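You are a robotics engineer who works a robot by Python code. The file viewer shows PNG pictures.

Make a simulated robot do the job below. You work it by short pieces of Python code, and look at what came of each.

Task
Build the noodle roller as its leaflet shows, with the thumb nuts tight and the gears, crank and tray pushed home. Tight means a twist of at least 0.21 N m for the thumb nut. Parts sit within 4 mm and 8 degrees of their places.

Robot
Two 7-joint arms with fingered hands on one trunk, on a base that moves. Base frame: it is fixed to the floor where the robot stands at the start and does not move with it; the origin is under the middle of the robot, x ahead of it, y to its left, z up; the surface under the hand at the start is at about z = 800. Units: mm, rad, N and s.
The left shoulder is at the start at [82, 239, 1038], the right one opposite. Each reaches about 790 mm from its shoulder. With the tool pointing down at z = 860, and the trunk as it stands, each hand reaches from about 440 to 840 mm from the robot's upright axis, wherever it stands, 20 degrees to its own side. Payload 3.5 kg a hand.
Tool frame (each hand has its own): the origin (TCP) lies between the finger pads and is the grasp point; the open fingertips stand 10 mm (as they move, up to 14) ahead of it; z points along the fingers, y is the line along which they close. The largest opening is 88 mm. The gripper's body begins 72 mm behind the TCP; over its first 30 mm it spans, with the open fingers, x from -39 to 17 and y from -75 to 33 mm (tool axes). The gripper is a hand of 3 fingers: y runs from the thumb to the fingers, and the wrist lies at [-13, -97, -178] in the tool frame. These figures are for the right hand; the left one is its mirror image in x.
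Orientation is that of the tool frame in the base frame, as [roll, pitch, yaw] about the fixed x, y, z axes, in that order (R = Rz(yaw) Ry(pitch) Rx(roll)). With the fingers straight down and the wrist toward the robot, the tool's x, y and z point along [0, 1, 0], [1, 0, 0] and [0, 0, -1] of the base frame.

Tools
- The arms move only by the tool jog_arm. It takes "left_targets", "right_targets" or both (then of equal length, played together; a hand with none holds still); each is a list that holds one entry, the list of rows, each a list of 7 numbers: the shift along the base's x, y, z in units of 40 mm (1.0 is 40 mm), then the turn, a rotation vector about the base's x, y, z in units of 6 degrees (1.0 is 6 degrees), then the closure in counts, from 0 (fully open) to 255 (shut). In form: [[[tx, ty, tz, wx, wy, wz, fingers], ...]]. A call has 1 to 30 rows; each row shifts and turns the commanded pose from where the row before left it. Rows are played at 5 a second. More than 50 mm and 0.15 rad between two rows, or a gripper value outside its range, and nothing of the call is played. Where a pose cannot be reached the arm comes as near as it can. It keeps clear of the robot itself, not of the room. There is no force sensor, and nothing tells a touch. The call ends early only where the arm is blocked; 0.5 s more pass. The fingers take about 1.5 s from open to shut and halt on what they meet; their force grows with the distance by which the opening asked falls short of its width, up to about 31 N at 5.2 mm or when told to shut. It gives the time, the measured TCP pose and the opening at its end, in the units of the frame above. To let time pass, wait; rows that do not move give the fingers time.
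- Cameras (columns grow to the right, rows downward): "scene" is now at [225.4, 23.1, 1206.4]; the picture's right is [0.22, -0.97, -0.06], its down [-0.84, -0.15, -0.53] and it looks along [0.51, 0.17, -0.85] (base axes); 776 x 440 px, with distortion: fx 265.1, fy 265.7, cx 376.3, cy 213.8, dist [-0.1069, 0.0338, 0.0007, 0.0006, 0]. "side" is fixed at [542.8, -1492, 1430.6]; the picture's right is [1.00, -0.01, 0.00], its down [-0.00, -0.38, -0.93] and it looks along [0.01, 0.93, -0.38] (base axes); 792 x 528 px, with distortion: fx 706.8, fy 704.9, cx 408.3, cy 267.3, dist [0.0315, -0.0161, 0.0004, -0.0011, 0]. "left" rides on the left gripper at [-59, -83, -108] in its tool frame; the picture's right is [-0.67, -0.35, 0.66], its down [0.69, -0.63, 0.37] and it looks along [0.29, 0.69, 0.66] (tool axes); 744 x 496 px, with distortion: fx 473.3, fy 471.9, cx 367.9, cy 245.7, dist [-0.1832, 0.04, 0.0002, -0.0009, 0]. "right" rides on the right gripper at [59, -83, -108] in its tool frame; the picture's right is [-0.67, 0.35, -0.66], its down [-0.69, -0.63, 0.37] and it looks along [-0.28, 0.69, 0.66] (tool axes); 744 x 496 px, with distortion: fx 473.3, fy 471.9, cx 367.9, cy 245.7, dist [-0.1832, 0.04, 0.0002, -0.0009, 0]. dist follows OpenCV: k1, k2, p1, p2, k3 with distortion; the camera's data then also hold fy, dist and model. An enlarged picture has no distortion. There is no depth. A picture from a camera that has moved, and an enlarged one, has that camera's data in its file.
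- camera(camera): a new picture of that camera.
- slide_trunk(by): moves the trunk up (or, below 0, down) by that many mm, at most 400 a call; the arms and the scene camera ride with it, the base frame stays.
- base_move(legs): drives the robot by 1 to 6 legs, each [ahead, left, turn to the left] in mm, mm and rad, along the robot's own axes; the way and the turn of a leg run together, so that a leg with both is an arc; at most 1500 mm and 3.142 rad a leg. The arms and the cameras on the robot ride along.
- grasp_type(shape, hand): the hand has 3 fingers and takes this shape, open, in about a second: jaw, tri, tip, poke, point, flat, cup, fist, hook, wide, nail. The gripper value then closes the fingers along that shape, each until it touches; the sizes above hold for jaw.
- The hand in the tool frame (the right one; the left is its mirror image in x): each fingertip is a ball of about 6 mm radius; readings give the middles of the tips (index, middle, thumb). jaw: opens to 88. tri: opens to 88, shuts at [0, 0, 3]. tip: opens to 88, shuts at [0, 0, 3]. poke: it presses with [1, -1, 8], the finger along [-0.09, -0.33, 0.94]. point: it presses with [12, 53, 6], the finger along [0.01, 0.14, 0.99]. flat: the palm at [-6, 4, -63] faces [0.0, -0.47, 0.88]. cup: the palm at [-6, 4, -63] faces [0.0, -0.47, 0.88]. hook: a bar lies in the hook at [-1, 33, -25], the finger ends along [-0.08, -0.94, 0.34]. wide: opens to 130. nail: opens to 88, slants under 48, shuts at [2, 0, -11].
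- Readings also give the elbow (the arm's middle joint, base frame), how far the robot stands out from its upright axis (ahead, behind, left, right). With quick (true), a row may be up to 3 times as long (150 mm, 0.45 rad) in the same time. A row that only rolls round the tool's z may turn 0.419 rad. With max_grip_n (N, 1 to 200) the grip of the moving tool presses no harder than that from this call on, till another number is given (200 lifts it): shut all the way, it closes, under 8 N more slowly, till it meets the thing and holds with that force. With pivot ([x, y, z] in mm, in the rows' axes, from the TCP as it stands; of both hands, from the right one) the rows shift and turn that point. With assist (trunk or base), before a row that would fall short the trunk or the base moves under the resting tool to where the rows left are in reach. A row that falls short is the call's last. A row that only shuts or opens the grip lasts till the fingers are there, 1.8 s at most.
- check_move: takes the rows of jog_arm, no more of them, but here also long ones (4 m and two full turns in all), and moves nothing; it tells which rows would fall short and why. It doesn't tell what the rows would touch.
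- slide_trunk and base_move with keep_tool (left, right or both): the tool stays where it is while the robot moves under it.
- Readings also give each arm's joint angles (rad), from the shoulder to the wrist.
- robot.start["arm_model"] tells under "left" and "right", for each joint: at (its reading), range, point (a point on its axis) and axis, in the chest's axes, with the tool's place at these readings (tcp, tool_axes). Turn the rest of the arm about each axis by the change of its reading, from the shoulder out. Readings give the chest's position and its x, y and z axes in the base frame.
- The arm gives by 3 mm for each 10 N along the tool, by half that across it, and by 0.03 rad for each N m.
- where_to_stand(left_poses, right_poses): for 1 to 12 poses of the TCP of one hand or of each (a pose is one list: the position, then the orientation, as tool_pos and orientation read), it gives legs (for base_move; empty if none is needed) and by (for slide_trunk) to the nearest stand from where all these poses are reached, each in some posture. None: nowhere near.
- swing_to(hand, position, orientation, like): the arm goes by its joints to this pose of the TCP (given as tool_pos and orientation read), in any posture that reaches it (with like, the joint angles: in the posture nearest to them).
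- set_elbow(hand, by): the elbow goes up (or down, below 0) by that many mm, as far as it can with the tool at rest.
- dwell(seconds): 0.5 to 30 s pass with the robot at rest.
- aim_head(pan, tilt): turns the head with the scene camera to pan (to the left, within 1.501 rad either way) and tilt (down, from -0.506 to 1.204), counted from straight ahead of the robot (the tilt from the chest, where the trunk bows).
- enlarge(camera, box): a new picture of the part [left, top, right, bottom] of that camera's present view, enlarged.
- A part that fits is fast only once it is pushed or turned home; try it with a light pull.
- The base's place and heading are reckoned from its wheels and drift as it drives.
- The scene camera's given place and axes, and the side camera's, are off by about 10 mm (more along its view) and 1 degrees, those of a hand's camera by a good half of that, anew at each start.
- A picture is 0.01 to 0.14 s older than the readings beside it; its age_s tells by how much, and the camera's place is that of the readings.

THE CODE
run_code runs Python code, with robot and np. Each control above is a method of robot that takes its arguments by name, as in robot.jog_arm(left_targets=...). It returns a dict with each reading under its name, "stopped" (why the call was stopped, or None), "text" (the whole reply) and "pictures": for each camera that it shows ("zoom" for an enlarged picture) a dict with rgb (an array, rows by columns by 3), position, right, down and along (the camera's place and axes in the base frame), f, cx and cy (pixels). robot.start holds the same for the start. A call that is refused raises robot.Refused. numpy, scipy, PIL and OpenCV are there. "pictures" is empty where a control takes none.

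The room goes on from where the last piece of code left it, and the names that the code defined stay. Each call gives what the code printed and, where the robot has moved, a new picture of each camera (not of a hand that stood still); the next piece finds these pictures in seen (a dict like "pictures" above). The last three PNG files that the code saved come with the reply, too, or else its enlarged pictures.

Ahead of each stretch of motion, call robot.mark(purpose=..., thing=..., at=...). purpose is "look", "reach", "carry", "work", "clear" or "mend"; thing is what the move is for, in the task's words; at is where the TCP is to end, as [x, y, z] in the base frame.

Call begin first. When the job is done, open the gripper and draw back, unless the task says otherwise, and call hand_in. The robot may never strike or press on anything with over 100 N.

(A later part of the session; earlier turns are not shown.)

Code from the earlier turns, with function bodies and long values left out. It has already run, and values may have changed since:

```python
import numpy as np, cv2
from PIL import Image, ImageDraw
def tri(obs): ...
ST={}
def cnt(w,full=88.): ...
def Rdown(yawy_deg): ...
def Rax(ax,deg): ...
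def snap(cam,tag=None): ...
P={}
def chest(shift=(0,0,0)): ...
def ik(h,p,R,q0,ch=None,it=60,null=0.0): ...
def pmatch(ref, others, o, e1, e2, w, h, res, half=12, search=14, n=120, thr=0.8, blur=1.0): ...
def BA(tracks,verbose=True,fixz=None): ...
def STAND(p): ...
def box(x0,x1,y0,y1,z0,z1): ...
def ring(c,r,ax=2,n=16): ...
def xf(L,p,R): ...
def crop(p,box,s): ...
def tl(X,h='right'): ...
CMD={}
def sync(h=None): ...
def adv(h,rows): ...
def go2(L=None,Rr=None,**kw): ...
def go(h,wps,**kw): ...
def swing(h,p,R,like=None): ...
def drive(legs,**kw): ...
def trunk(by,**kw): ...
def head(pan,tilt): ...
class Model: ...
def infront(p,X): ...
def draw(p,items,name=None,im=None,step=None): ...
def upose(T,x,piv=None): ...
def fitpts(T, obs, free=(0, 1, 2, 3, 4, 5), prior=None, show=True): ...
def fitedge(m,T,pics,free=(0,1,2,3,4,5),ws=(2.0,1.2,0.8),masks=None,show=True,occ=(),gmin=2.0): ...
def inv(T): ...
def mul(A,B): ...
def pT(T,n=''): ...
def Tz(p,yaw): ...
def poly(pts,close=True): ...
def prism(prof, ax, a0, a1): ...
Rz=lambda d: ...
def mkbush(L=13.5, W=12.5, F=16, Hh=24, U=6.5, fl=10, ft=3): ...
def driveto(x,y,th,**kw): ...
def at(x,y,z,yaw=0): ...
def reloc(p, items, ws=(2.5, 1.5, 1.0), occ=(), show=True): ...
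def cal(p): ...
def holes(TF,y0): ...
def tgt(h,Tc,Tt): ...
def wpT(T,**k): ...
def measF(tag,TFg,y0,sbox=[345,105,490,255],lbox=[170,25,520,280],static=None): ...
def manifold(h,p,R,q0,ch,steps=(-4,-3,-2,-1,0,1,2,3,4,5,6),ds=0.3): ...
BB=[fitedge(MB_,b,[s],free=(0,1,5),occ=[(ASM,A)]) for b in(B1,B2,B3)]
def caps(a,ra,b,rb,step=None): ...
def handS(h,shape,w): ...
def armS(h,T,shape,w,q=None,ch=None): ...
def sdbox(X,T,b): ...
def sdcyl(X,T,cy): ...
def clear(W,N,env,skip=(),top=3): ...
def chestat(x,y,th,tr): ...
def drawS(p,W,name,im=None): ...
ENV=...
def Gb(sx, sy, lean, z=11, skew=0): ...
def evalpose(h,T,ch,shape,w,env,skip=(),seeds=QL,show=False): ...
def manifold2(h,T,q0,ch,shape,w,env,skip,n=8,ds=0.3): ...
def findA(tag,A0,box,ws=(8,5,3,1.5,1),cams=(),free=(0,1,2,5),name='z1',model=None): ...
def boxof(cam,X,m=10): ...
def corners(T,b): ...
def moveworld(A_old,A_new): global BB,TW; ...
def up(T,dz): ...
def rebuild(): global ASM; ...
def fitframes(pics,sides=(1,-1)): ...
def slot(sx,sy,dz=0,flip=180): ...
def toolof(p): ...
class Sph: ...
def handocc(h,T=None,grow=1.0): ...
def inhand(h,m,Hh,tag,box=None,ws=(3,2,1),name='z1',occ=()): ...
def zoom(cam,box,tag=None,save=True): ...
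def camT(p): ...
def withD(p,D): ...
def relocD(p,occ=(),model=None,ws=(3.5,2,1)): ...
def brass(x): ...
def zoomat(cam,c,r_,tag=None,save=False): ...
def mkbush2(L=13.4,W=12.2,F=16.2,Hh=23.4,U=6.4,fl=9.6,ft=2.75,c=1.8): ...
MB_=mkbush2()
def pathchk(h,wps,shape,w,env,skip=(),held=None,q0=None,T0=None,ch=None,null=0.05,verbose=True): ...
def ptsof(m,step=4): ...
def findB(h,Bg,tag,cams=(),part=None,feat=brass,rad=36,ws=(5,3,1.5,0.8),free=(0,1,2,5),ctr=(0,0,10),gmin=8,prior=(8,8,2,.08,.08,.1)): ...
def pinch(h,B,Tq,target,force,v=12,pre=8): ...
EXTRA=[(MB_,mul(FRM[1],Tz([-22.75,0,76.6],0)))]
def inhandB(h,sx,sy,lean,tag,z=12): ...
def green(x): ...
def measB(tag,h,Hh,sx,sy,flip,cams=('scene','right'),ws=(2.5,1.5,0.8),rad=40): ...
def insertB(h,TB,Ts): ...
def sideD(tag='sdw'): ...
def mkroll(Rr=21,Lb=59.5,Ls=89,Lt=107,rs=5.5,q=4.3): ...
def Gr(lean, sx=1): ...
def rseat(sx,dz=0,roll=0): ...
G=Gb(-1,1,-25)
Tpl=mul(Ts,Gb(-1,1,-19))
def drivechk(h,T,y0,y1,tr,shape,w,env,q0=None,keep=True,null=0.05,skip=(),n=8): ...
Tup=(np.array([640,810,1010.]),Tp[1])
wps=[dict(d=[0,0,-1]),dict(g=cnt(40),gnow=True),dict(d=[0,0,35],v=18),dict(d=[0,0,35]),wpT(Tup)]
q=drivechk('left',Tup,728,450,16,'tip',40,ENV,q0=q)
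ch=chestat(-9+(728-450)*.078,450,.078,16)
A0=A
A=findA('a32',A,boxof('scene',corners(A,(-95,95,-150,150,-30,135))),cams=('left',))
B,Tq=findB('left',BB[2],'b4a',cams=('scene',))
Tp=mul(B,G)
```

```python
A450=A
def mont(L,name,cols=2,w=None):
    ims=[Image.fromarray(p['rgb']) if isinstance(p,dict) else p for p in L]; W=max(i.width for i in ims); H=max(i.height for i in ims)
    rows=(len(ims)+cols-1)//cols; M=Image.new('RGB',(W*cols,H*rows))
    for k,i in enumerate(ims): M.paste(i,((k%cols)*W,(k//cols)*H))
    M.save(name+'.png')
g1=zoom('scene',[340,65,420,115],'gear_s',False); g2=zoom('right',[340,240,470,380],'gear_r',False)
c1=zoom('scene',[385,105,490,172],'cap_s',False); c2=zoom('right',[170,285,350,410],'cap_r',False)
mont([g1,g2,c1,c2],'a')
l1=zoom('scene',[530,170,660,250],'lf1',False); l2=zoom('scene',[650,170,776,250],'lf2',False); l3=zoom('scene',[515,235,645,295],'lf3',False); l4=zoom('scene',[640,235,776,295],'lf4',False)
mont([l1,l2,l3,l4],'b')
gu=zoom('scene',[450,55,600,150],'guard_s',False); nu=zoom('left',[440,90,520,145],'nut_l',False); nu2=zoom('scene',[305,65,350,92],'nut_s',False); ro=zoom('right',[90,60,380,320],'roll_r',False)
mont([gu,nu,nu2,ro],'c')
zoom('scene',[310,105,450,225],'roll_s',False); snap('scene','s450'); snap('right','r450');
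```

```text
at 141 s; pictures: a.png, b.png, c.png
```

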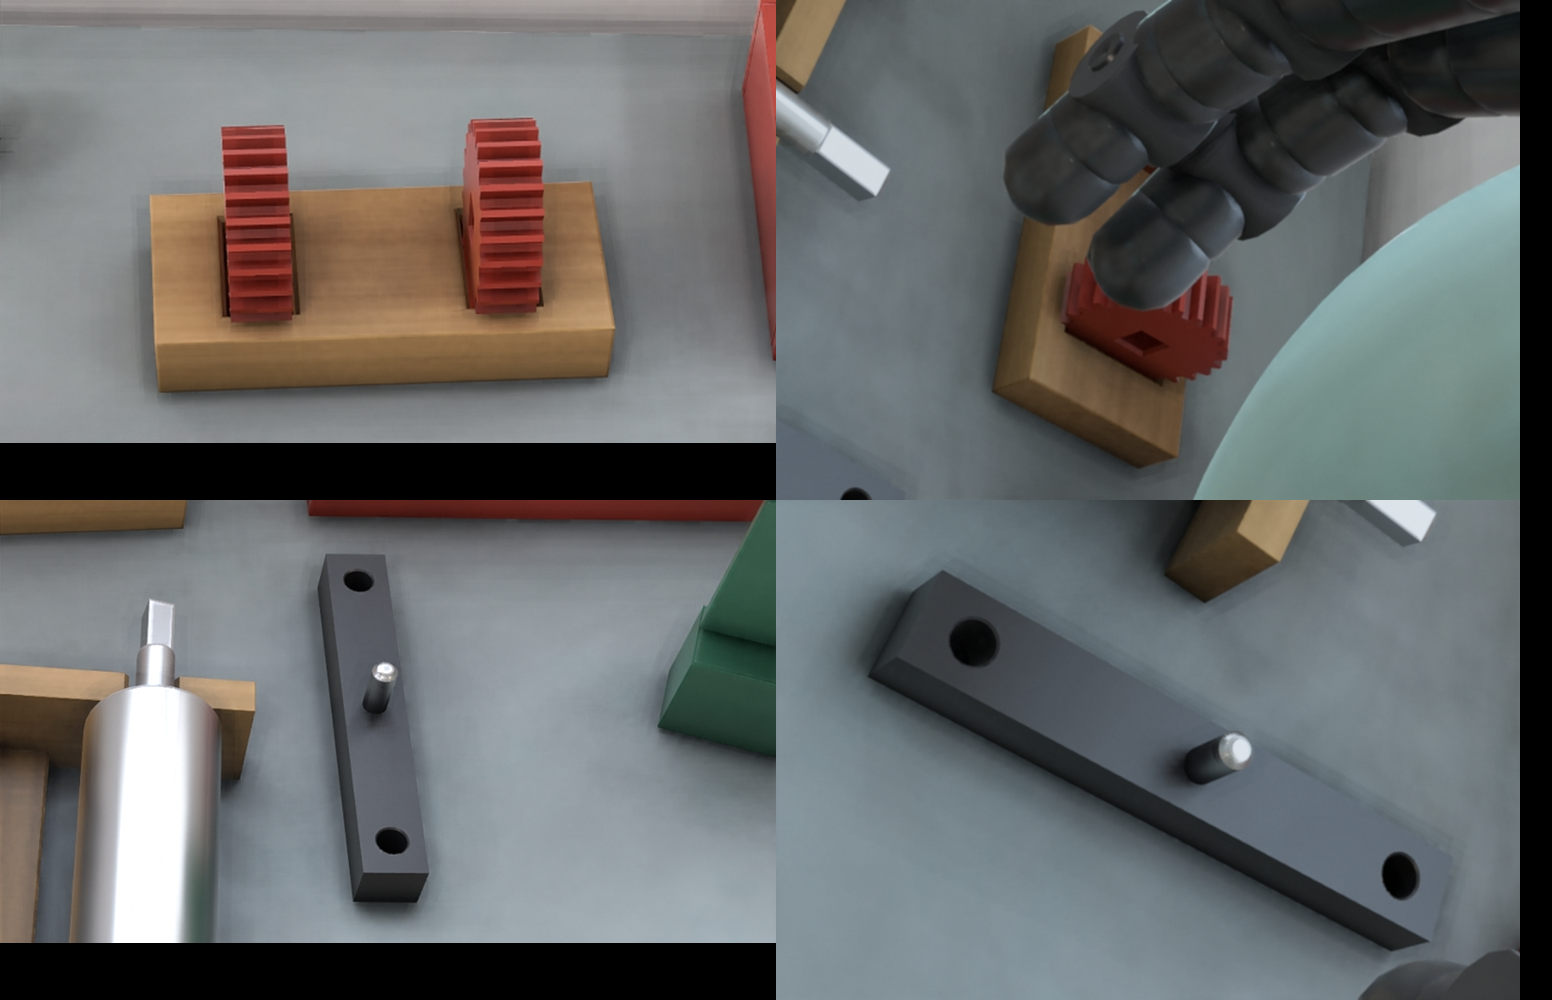

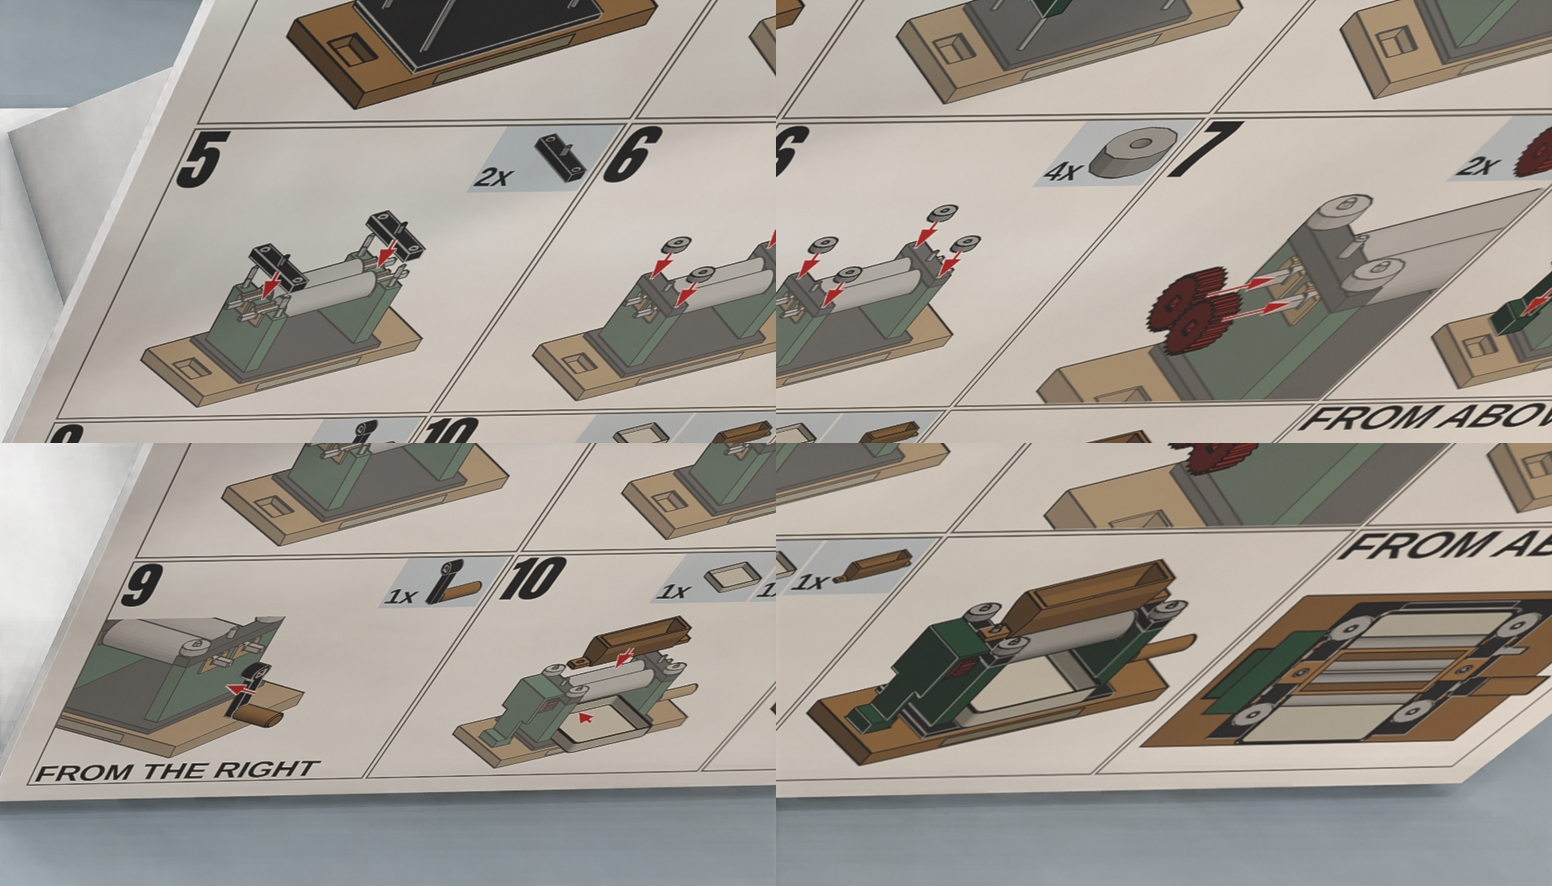

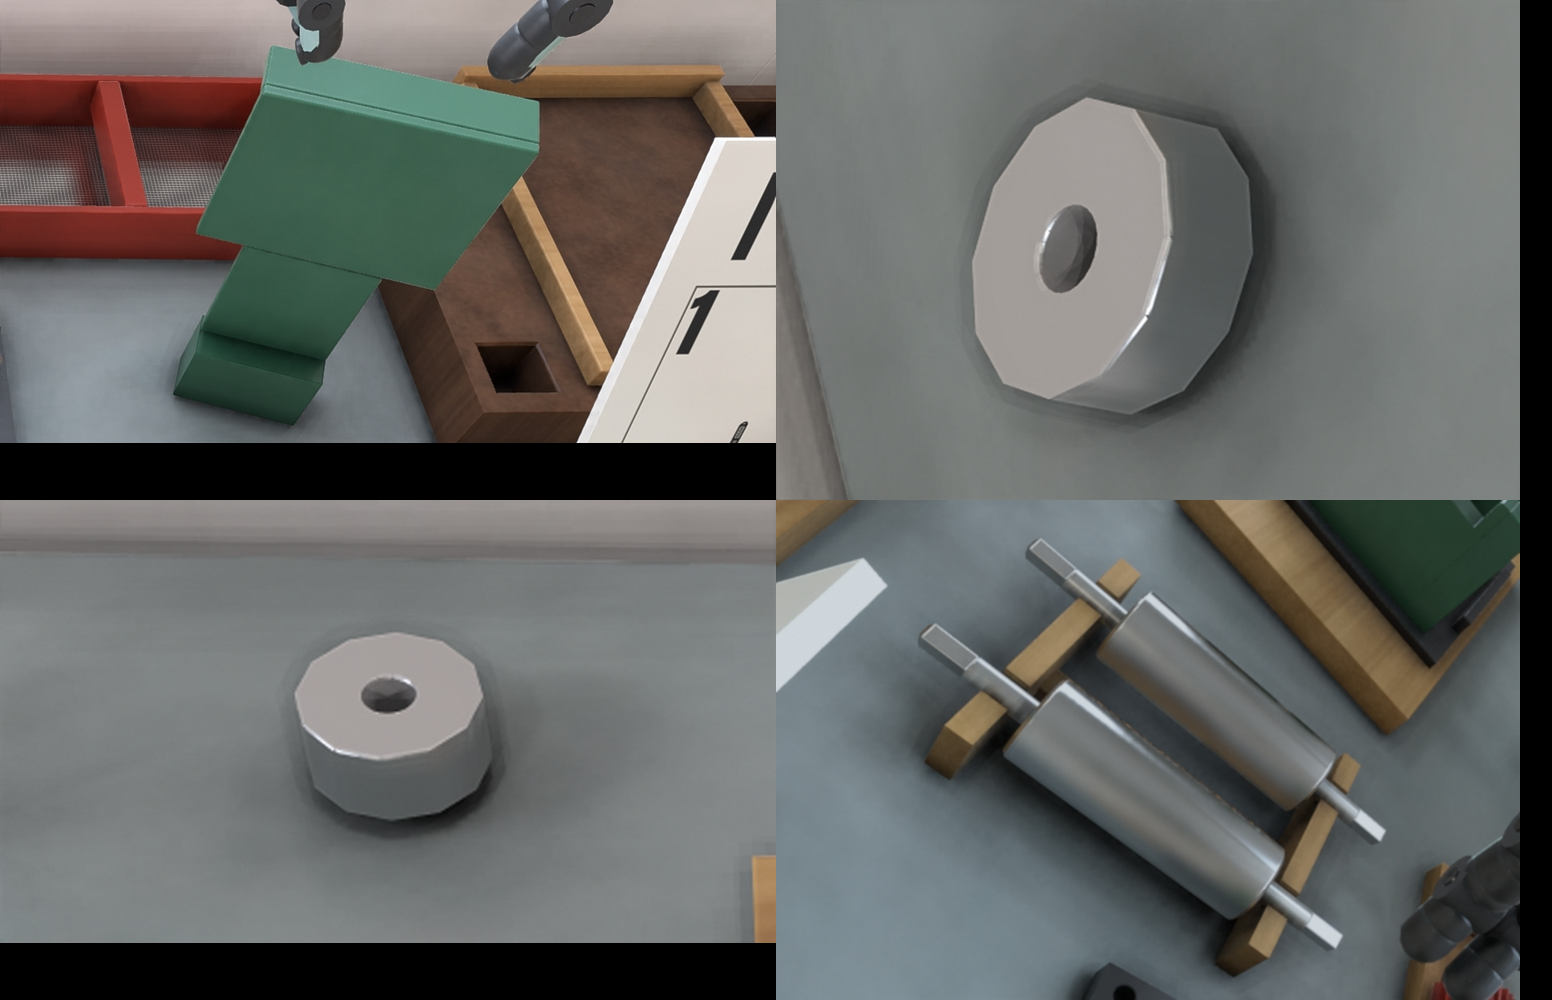

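```python
robot.mark(purpose='reach',thing='bushing',at=[float(x) for x in Tp[0]])
go('left',[dict(p=Tp[0]+[-40,28,190],R=Tp[1]),dict(p=Tp[0]+[-12,9,110]),wpT(up(Tp,30),v=30)])
B,Tq=findB('left',B,'b4b',cams=('scene',))
pathchk('left',[dict(d=[0,0,-30])],'tip',40,ENV,skip=[('table',['itip','ttip','index']),('B3',['itip','ttip','index','thumb','middle'])]);
```

```text
left p [752.1 734.3 843.3] y [ 0.578 -0.816  0.001] z [ 0.347  0.245 -0.905] w 39.3 q [ 1.29  0.64 -0.41  0.97  1.38 -1.28 -0.56] elb [359. 814. 958.]
t 143.8 base [13.8, 443.1, 0.084] chest [67.1, 449.0, 1056.2]
   left meas-cmd [-1.1 -0.3  1.5] [ 0.06 -0.14 -0.07]
  edges: ['b4b_own n514 in0.92', 'b4b_scene n401 in0.58']
part [745.  728.8 799.4] rpy deg [   0.     0.  -144.8]
   tips in part [[-11.2, 26.2, 41.5], [0.8, -3.9, 83.8], [-10.2, -27.8, 42.7]]
  wp 0 [753. 735. 812.] (14.4, 'asm', 'forearm')  m 0.86 e 0 [ 1.26  0.6  -0.41  0.89  1.36 -1.2  -0.65] [361. 804. 947.]
at 144 s; pictures: scene, left, side, z1.png, z2.png
```

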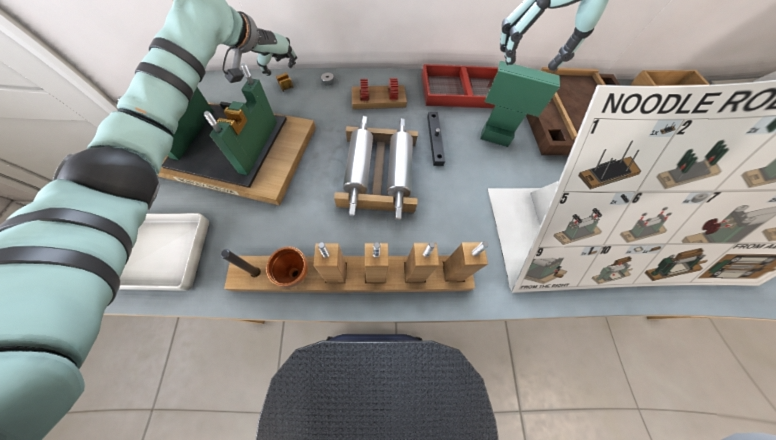

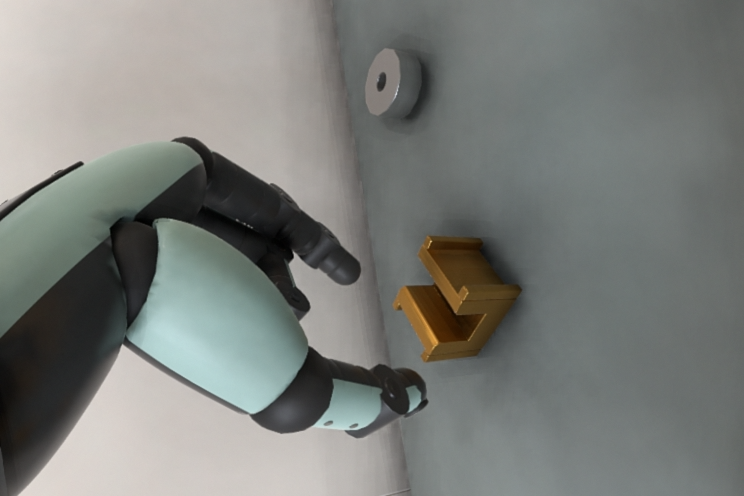

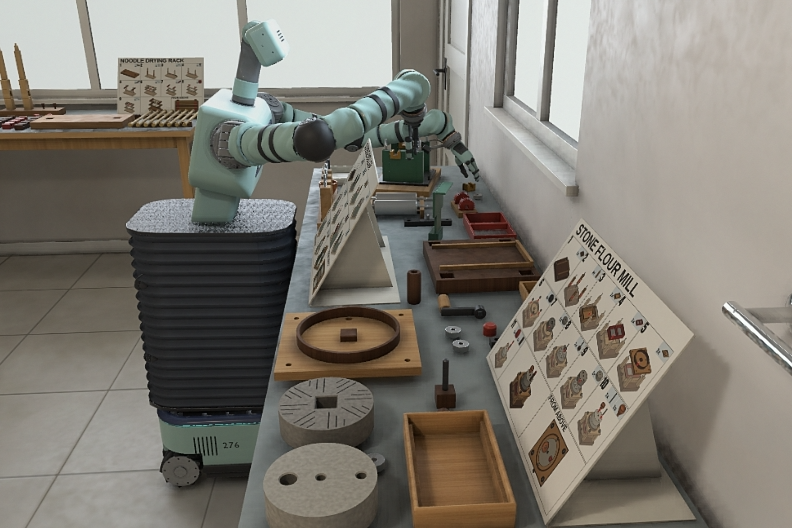

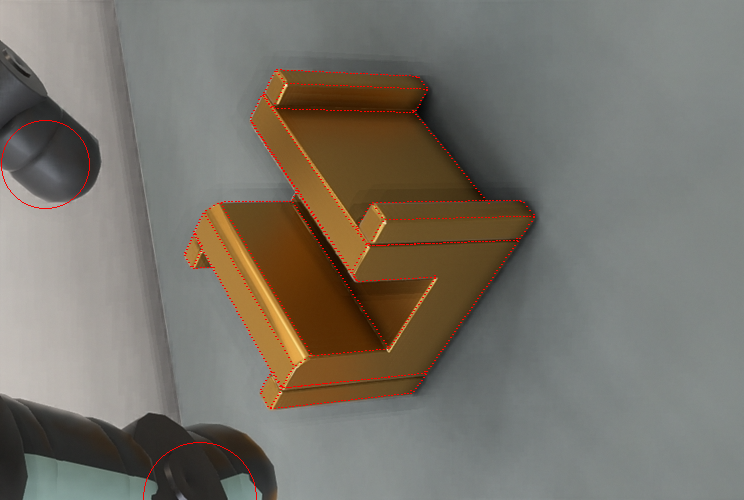

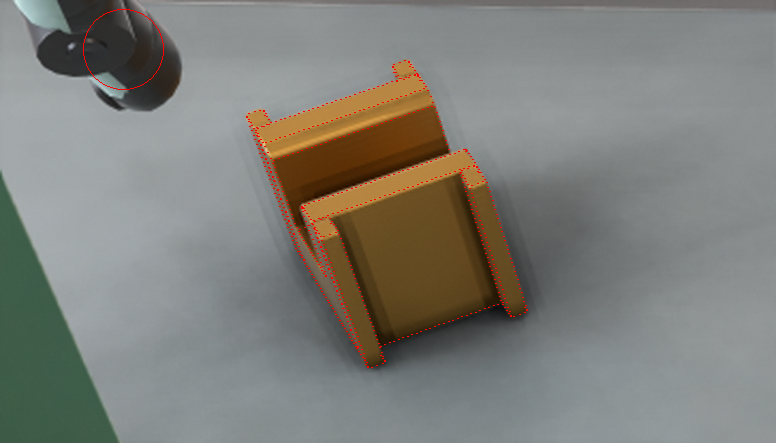

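```python
pinch('left',B,Tq,(-10.5,0,11.5),28)
robot.mark(purpose='carry',thing='bushing',at=[float(x) for x in Tpl[0]])
go('left',[dict(d=[0,0,12],v=12),dict(d=[0,0,40],v=30)])
HB=inhandB('left',-1,1,-25,'b4h')
pathchk('left',[dict(d=[-10,6,90]),dict(p=[650,735,1010])],'tip',22,{k:v for k,v in ENV.items() if k!='B3'},held=(ptsof(MB_),HB));
```

```text
d [  0.3  -0.7 -30.6]
left p [754.  732.7 811. ] y [ 0.578 -0.816  0.001] z [ 0.347  0.245 -0.905] w 18.9 q [ 1.26  0.61 -0.42  0.93  1.35 -1.2  -0.62] elb [358. 808. 945.]
t 146.3 base [13.8, 443.2, 0.084] chest [67.4, 449.0, 1056.2]
   left meas-cmd [ 0.5 -1.1 -0.2] [ 0.06 -0.14 -0.07]
[[-0.1, 13.9, 2.6], [7.9, -3.1, -44.0], [-0.4, -18.6, 1.5]]
left p [753.2 731.8 863.5] y [ 0.578 -0.816 -0.001] z [ 0.346  0.247 -0.905] w 18.7 q [ 1.32  0.64 -0.41  0.98  1.4  -1.32 -0.52] elb [363. 813. 968.]
t 147.9 base [13.8, 443.1, 0.084] chest [67.5, 449.1, 1056.2]
   left meas-cmd [-0.3 -2.   0.3] [ 0.16 -0.08 -0.08]
  edges: ['b4h n316 in0.81']
in hand [-14.2  -1.7   7.6] rpy deg [-179.8   22.   179.9]
   tips in part [[-11.2, 15.7, 9.9], [1.0, 0.8, 61.3], [-10.6, -16.8, 10.9]]
  wp 0 [744. 740. 953.] (24.5, 'asm', 'cam') (61.2, 'table', 'part') m 0.93 e 0 [ 1.44  0.71 -0.38  1.01  1.51 -1.52 -0.41] [ 373.  820. 1009.]
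  wp 1 [ 650.  735. 1010.] (61.2, 'sill', 'middle') (48.8, 'asm', 'part') m 0.98 e 0 [ 1.33  0.95 -0.36  1.54  1.73 -1.74 -0.01] [ 331.  884. 1014.]
at 148 s; pictures: scene, left, side, z1.png
```

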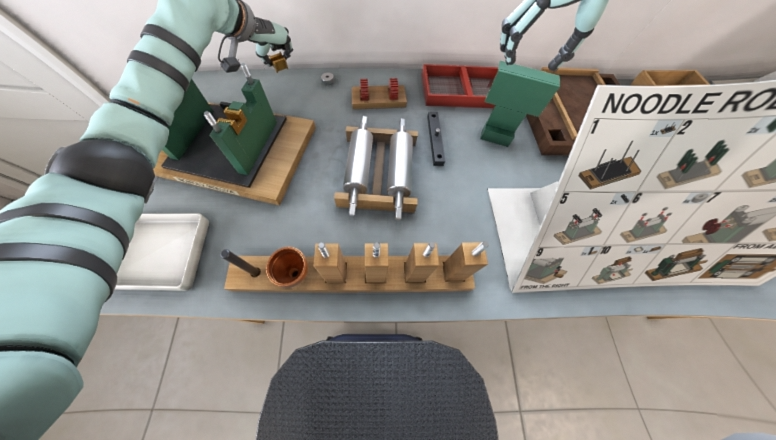

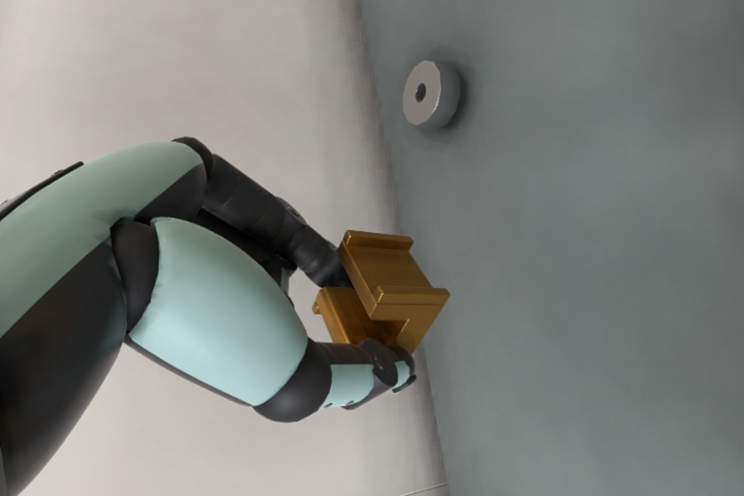

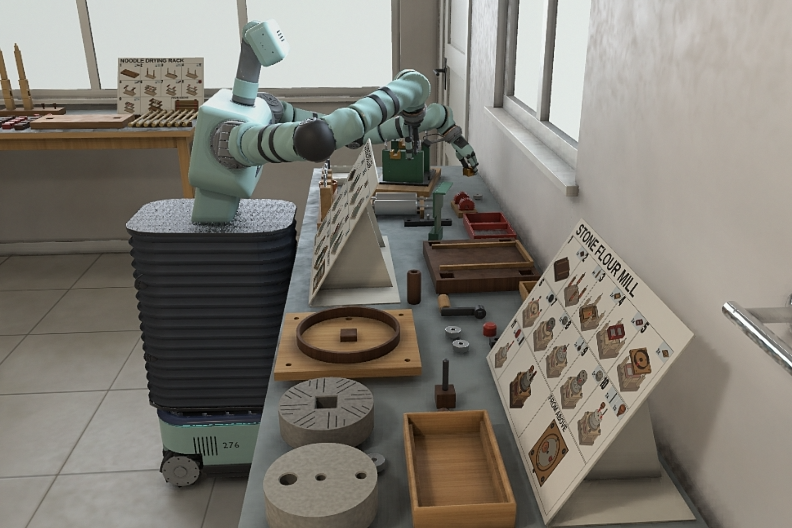

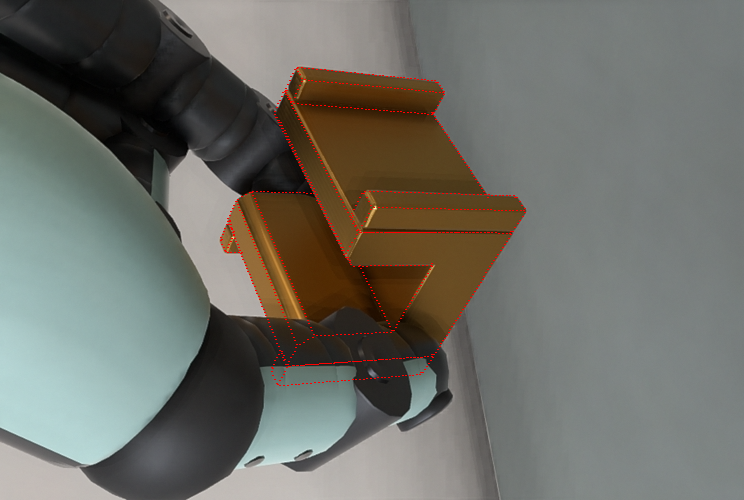

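```python
del ENV['B3']
Ts=slot(1,-1,0,180); Th=mul(up(Ts,36),inv(HB)); pT(Th)
wps=[dict(d=[-10,6,90]),dict(p=[680,735,1005],R=Rax([0,0,1],-15)@CMD['left'][1]),dict(p=Th[0]+[20,0,45],R=Th[1]),wpT(Th,v=20)]
pathchk('left',wps,'tip',22,ENV,held=(ptsof(MB_),HB))
go('left',wps)
TB,HB,Ts=measB('m4a','left',HB,1,-1,180)
```

```text
[564.9 711.  956.4] rpy deg [-179.8  -22.    -8.7]
  wp 0 [744. 740. 953.] (24.5, 'asm', 'cam') (61.2, 'table', 'part') m 0.93 e 0 [ 1.44  0.71 -0.38  1.01  1.51 -1.52 -0.41] [ 373.  820. 1009.]
  wp 1 [ 680.  735. 1005.] (61.8, 'sill', 'middle') (72.6, 'asm', 'part') m 1.00 e 0 [ 1.39  0.85 -0.31  1.26  1.86 -1.78 -0.41] [ 351.  858. 1016.]
  wp 2 [ 585.  711. 1001.] (29.6, 'asm', 'itip') (24.1, 'asm', 'part') m 0.46 e 0 [ 1.29  0.98 -0.3   1.48  2.4  -2.01 -0.55] [ 321.  894. 1010.]
  wp 3 [565. 711. 956.] (11.4, 'asm', 'ttip') (5.1, 'asm', 'part') m 0.48 e 0 [ 1.13  0.99 -0.26  1.62  2.33 -1.91 -0.59] [297. 907. 978.]
left p [562.4 710.8 956.5] y [-0.151 -0.989 -0.004] z [ 0.378 -0.054 -0.924] w 18.0 q [ 1.11  0.98 -0.23  1.64  2.33 -1.94 -0.56] elb [292. 909. 973.]
t 151.1 base [13.8, 443.2, 0.084] chest [66.9, 449.4, 1056.2]
   left meas-cmd [-2.5 -0.2  0.1] [-0.04 -0.46 -0.06]
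  edges: ['m4a_own n362 in0.76', 'm4a_scene n207 in0.53', 'm4a_right n256 in0.37']
rel. model seat [ 1.6 -0.1 36.1] rpy deg [-1.5  2.3 -1. ]
  edges: ['m4a_own n344 in0.40', 'm4a_scene n226 in0.57', 'm4a_right n418 in0.55']
rel. seen seat [ 1.4 -0.4 36.2] rpy deg [-1.5  2.3 -1.3]
at 151 s; pictures: scene, left, side, z1.png, z2.png, z3.png
```

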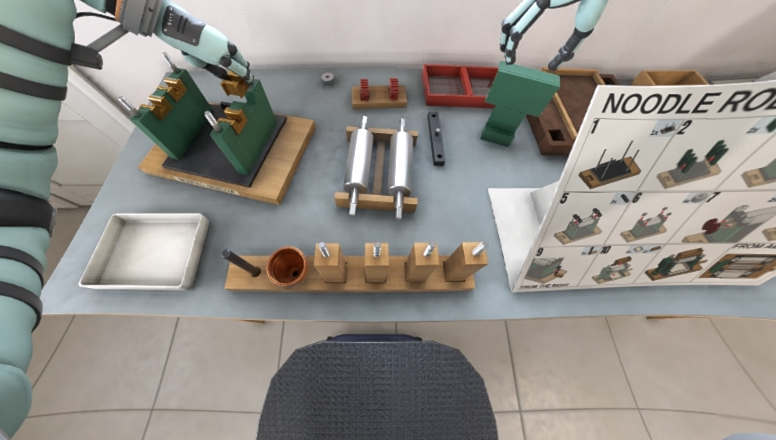

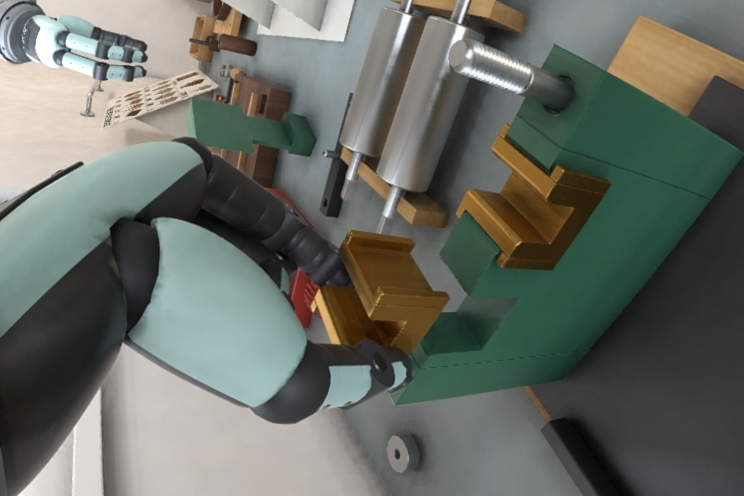

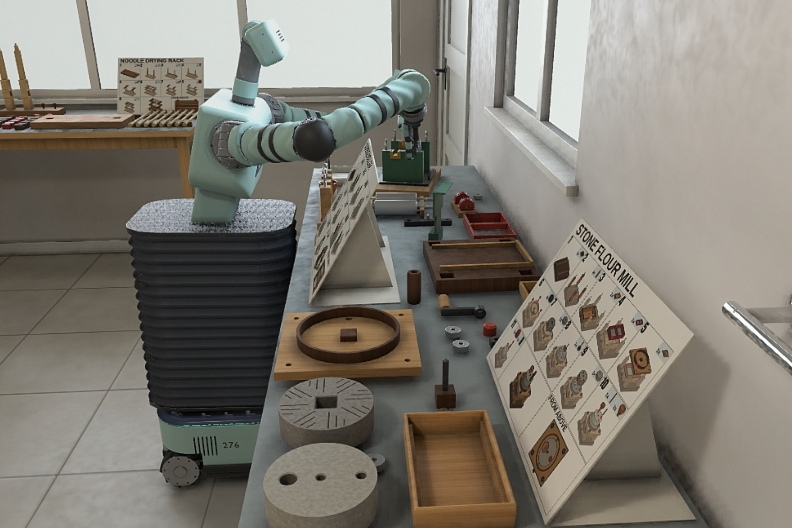

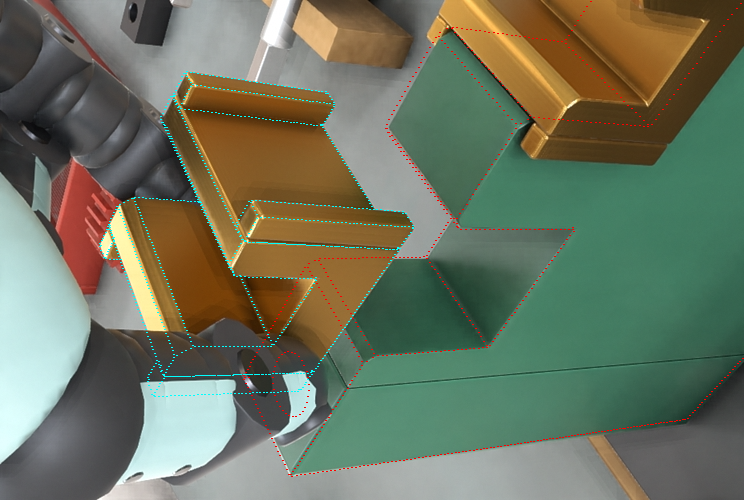

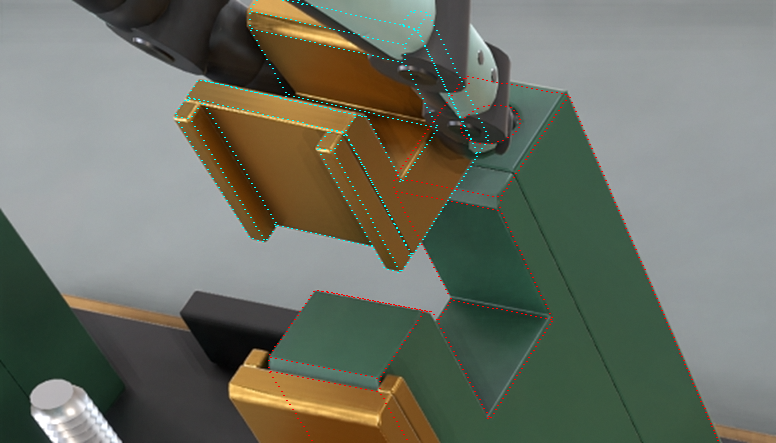

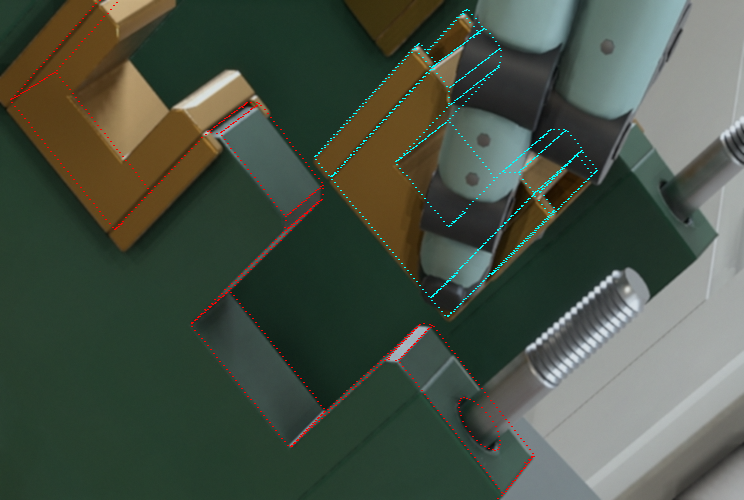

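```python
insertB('left',TB,Ts)
TB,HB,Ts=measB('m4b','left',HB,1,-1,180)
```

```text
left p [565.8 710.2 921. ] y [-0.132 -0.991  0.025] z [ 0.329 -0.068 -0.942] w 18.4 q [ 1.06  0.92 -0.23  1.61  2.28 -1.93 -0.58] elb [294. 900. 952.]
t 154.3 base [13.8, 443.2, 0.084] chest [65.4, 451.3, 1054.6]
   left meas-cmd [-1.1 -0.8  0.8] [-0.13  0.05 -0.27]
  edges: ['m4b_own n288 in0.82', 'm4b_scene n211 in0.50', 'm4b_right n212 in0.19']
rel. model seat [-0.2  0.5  1.2] rpy deg [-1.1 -0.1  0.1]
  edges: ['m4b_own n190 in0.51', 'm4b_scene n123 in0.64', 'm4b_right n236 in0.34']
rel. seen seat [0.2 0.3 1.7] rpy deg [-1.1 -0.1  0.2]
at 154 s; pictures: scene, left, side, z1.png, z2.png, z3.png
```

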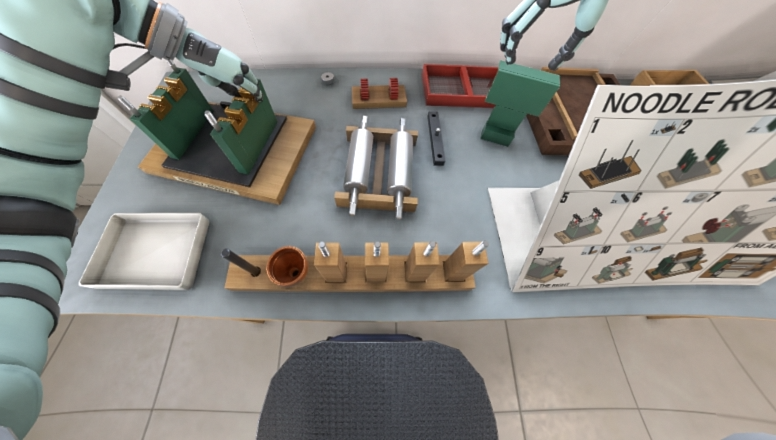

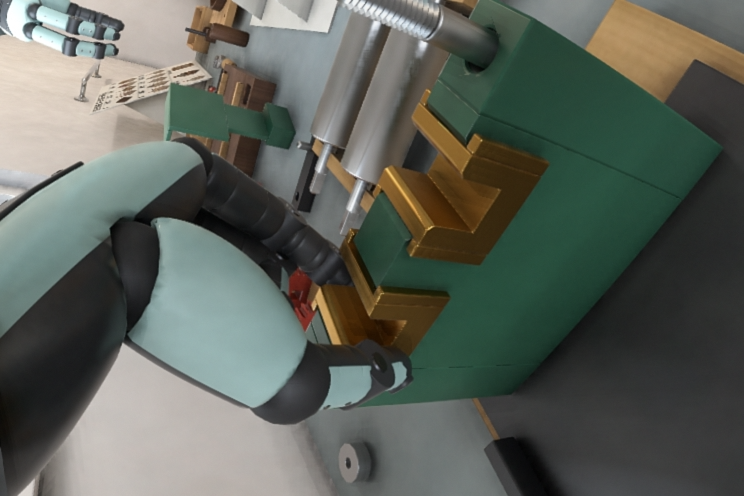

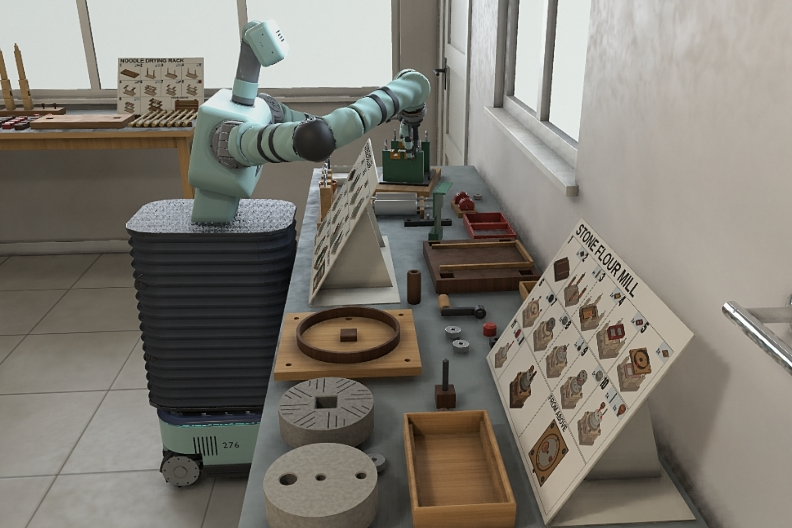

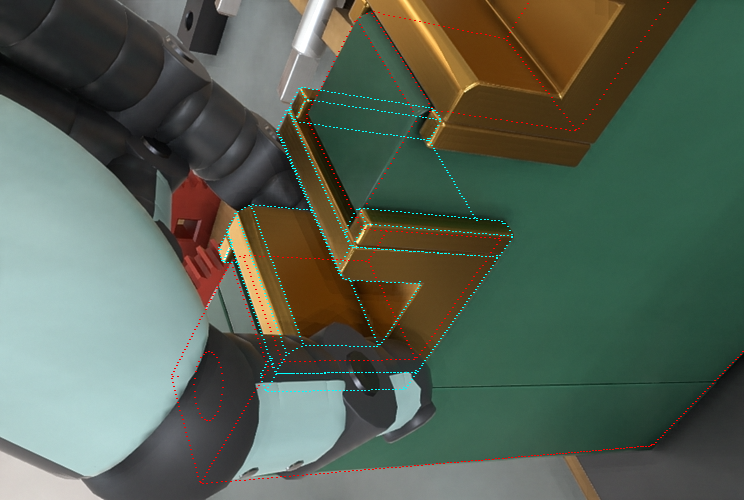

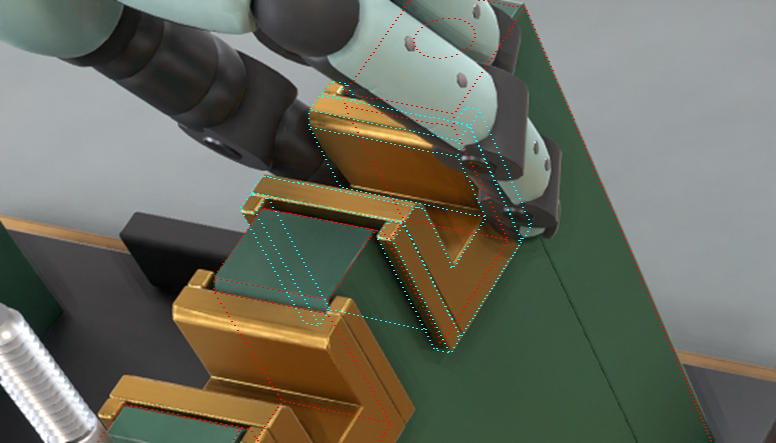

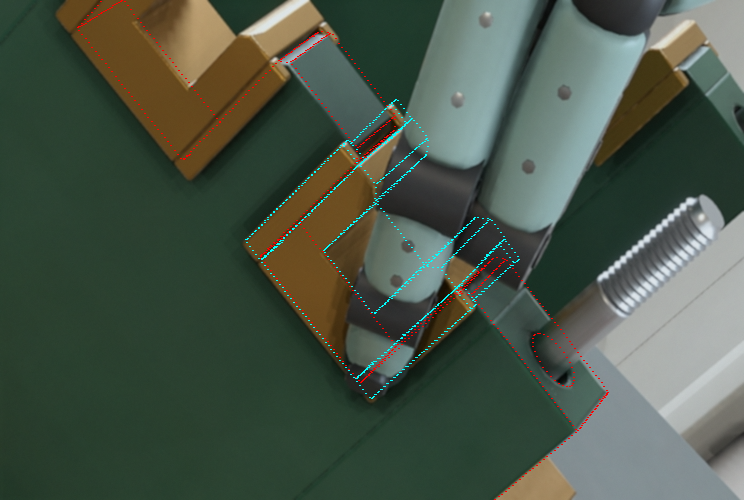

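```python
cs,cr=cal(P['cap_s']),cal(P['cap_r'])
pairs={'holeF':((358,80),(624,376)),'holeN':((392,340),(198,142)),'pintop':((384,171),(462,248)),'NL':((363,373),(166,71)),'NR':((429,374),(116,155)),'NRb':((419,402),(93,177)),'FR':((385,56),(652,441))}
X={}
for k,(a,b) in pairs.items(): X[k],e=tri([(cs,a),(cr,b)]); print(k,X[k].round(1),e)
print(np.linalg.norm(X['holeF']-X['holeN']),np.linalg.norm(X['NL']-X['NR']),np.linalg.norm(X['NR']-X['FR']),np.linalg.norm(X['NR']-X['NRb']))
def mkcap(L=65,W=10,H=13,hx=54.3,hr=5,pr=4,ph=18):
    return Model([(-L,L,-W,W,0,H)],box(-L,L,-W,W,0,H)+ring([hx,0,H],hr)+ring([-hx,0,H],hr)+ring([0,0,H],pr),[(2,(0,0,0),pr,H,H+ph)])
print(box(0,1,0,1,0,1)[:2])
d=X['holeF']-X['holeN']; C1=Tz((X['holeF']+X['holeN'])/2-[0,0,13],np.degrees(np.arctan2(d[1],d[0])))
MC=mkcap(); C1=fitedge(MC,C1,[cs,cr],free=(0,1,2,5)); pT(C1)
draw(cs,[(MC,C1)],'z1'); draw(cr,[(MC,C1)],'z2');
```

```text
holeF [662.8 382.2 813.8] [0.1, 0.1]
holeN [555.  372.7 814.2] [0.2, 0.2]
pintop [608.8 377.7 828.9] [0.0, 0.0]
NL [542.3 381.5 813.5] [0.0, 0.0]
NR [543.1 361.6 814.1] [0.3, 0.3]
NRb [543.9 361.3 799.8] [0.2, 0.2]
FR [675.  373.  813.8] [0.0, 0.0]
108.25594803259047 20.00066092642359 132.38121379826705 14.38556533811046
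[(array([0., 0., 0.]), array([0., 0., 1.])), (array([0., 0., 0.]), array([0., 1., 0.]))]
  edges: ['cap_s n322 in0.62', 'cap_r n415 in0.60']
 [608.8 377.4 800.8] rpy deg [0. 0. 5.]
at 154 s; pictures: z1.png, z2.png
```

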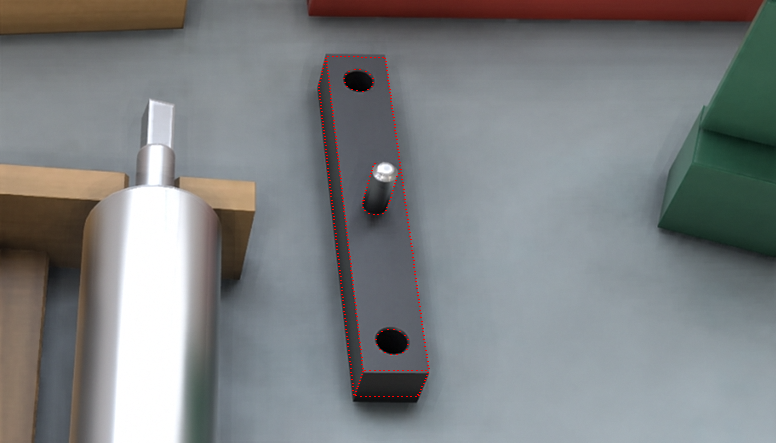

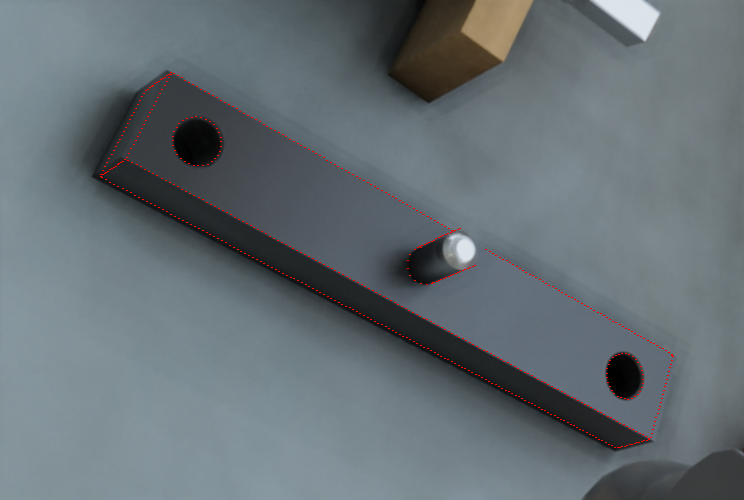

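```python
MC=mkcap(66.2,10,14.3,54.15,4.9,3.7,15); C1=fitedge(MC,up(C1,-1.2),[cs,cr],free=(0,1,2,5),ws=(1.2,.8)); pT(C1); ENV['cap1']=(MC,C1)
print(EXTRA[-1][1] if len(EXTRA) else None, len(EXTRA))
def Gc(sy,z=9,lean=0,dx=0,skew=0):
    R=Rdown(90*sy); R=Rax(R[:,1],-lean)@R; R=Rax(R[:,0],skew)@R
    return np.array([dx,0,z])-2.5*R[:,2],R
for lean in (0,-15,15):
  Tc=mul(C1,Gc(-1,9,lean)); print('lean',lean)
  wps=[dict(d=[0,0,60]),dict(p=Tc[0]+[0,130,220],R=Tc[1]),wpT(up(Tc,80)),wpT(Tc)]
  q,_=pathchk('left',wps,'jaw',40,ENV,skip=[('table',['itip','ttip','index','mtip','middle']),('cap1',['itip','ttip','index','mtip'])])
Tc=mul(C1,Gc(-1,9,0)); manifold2('left',Tc,q,chest(),'jaw',40,ENV,[('table',['itip','ttip','index','mtip','middle']),('cap1',['itip','ttip','index','mtip'])])
```

```text
edges: ['cap_s n339 in0.90', 'cap_r n473 in0.86']
 [608.8 377.4 799.4] rpy deg [0. 0. 5.]
(array([22.751, 75.162, 76.6  ]), array([[ 1.   , -0.008,  0.   ],
       [ 0.008,  1.   ,  0.   ],
       [ 0.   ,  0.   ,  1.   ]])) 3
lean 0
  wp 0 [567. 711. 980.] (7.4, 'asm', 'ttip')  m 0.46 e 0 [ 1.21  1.   -0.29  1.55  2.4  -1.97 -0.51] [307. 904. 994.]
  wp 1 [ 609.  507. 1031.] (14.0, 'asm', 'ttip')  m 0.47 e 0 [ 1.76  0.56 -0.68  1.07  2.32 -1.93 -0.04] [ 401.  748. 1078.]
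  wp 2 [609. 377. 891.] (21.6, 'guard', 'middle')  m 0.57 e 0 [ 1.62  0.2  -0.72  0.92  1.9  -1.6  -0.2 ] [ 400.  657. 1004.]
  wp 3 [609. 377. 811.] (-1.0, 'spindle', 'upper')  m 0.55 e 0 [ 1.5   0.15 -0.74  0.87  1.78 -1.48 -0.34] [389. 653. 963.]
lean -15
  wp 0 [567. 711. 980.] (7.4, 'asm', 'ttip')  m 0.46 e 0 [ 1.21  1.   -0.29  1.55  2.4  -1.97 -0.51] [307. 904. 994.]
  wp 1 [ 608.  507. 1031.] (14.0, 'asm', 'ttip')  m 0.49 e 0 [ 1.66  0.63 -0.63  1.37  2.06 -1.77 -0.07] [ 394.  776. 1056.]
  wp 2 [608. 377. 891.] (17.1, 'spindle', 'upper')  m 0.69 e 0 [ 1.54  0.29 -0.78  1.24  1.63 -1.45 -0.15] [397. 688. 983.]
  wp 3 [608. 377. 811.] (-18.9, 'spindle', 'upper')  m 0.65 e 0 [ 1.4   0.25 -0.83  1.2   1.5  -1.31 -0.27] [383. 687. 940.]
lean 15
  wp 0 [567. 711. 980.] (7.4, 'asm', 'ttip')  m 0.46 e 0 [ 1.21  1.   -0.29  1.55  2.4  -1.97 -0.51] [307. 904. 994.]
  wp 1 [ 609.  507. 1031.] (13.9, 'asm', 'ttip')  m 0.28 e 0 [ 1.88  0.44 -0.71  0.64  2.58 -2.18  0.01] [ 405.  701. 1102.]
  wp 2 [609. 377. 891.] (21.7, 'guard', 'middle')  m 0.10 e 2 [ 1.88 -0.02 -0.57  0.13  2.1  -1.8  -0.44] [ 386.  574. 1068.]
  wp 3 [609. 377. 811.] (8.6, 'cradle', 'ttip')  m 0.08 e 10 [ 1.73 -0.06 -0.49  0.15  1.9  -1.67 -0.56] [ 384.  578. 1024.]
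    [ 1.4  -0.29  0.3   0.87  0.97 -1.96 -0.45] m 0.11 [346. 561. 928.] [(-57.4, 'posts', 'upper'), (-28.7, 'spindle', 'upper')]
    [ 1.38 -0.21  0.09  0.86  1.14 -1.91 -0.4 ] m 0.20 [353. 580. 925.] [(-48.2, 'posts', 'upper'), (-42.6, 'spindle', 'upper')]
    [ 1.38 -0.11 -0.12  0.86  1.31 -1.82 -0.36] m 0.29 [362. 601. 927.] [(-41.1, 'spindle', 'upper'), (-29.3, 'posts', 'upper')]
    [ 1.4  -0.02 -0.33  0.87  1.47 -1.72 -0.33] m 0.38 [371. 620. 934.] [(-30.8, 'spindle', 'upper'), (-9.9, 'posts', 'upper')]
    [ 1.44  0.07 -0.53  0.87  1.62 -1.61 -0.33] m 0.47 [380. 638. 946.] [(-16.6, 'spindle', 'upper'), (4.9, 'cradle', 'thumb')]
    [ 1.49  0.15 -0.74  0.87  1.77 -1.48 -0.34] m 0.55 [389. 652. 962.] [(-1.4, 'spindle', 'upper'), (4.9, 'cradle', 'thumb')]
    [ 1.56  0.21 -0.94  0.88  1.93 -1.36 -0.38] m 0.62 [396. 663. 981.] [(4.9, 'cradle', 'thumb'), (14.8, 'spindle', 'upper')]
    [ 1.64  0.26 -1.13  0.88  2.09 -1.24 -0.43] m 0.66 [ 401.  668. 1002.] [(4.9, 'cradle', 'thumb'), (18.4, 'cap1', 'thumb')]
    [ 1.72  0.29 -1.32  0.88  2.26 -1.12 -0.49] m 0.60 [ 405.  670. 1023.] [(4.9, 'cradle', 'thumb'), (18.4, 'cap1', 'thumb')]
    [ 1.8   0.31 -1.51  0.88  2.44 -1.03 -0.57] m 0.42 [ 406.  667. 1044.] [(4.9, 'cradle', 'thumb'), (18.4, 'cap1', 'thumb')]
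    [ 1.87  0.3  -1.68  0.88  2.63 -0.95 -0.67] m 0.23 [ 407.  661. 1062.] [(4.9, 'cradle', 'thumb'), (18.4, 'cap1', 'thumb')]
at 154 s; pictures: none, as the robot has not moved
```

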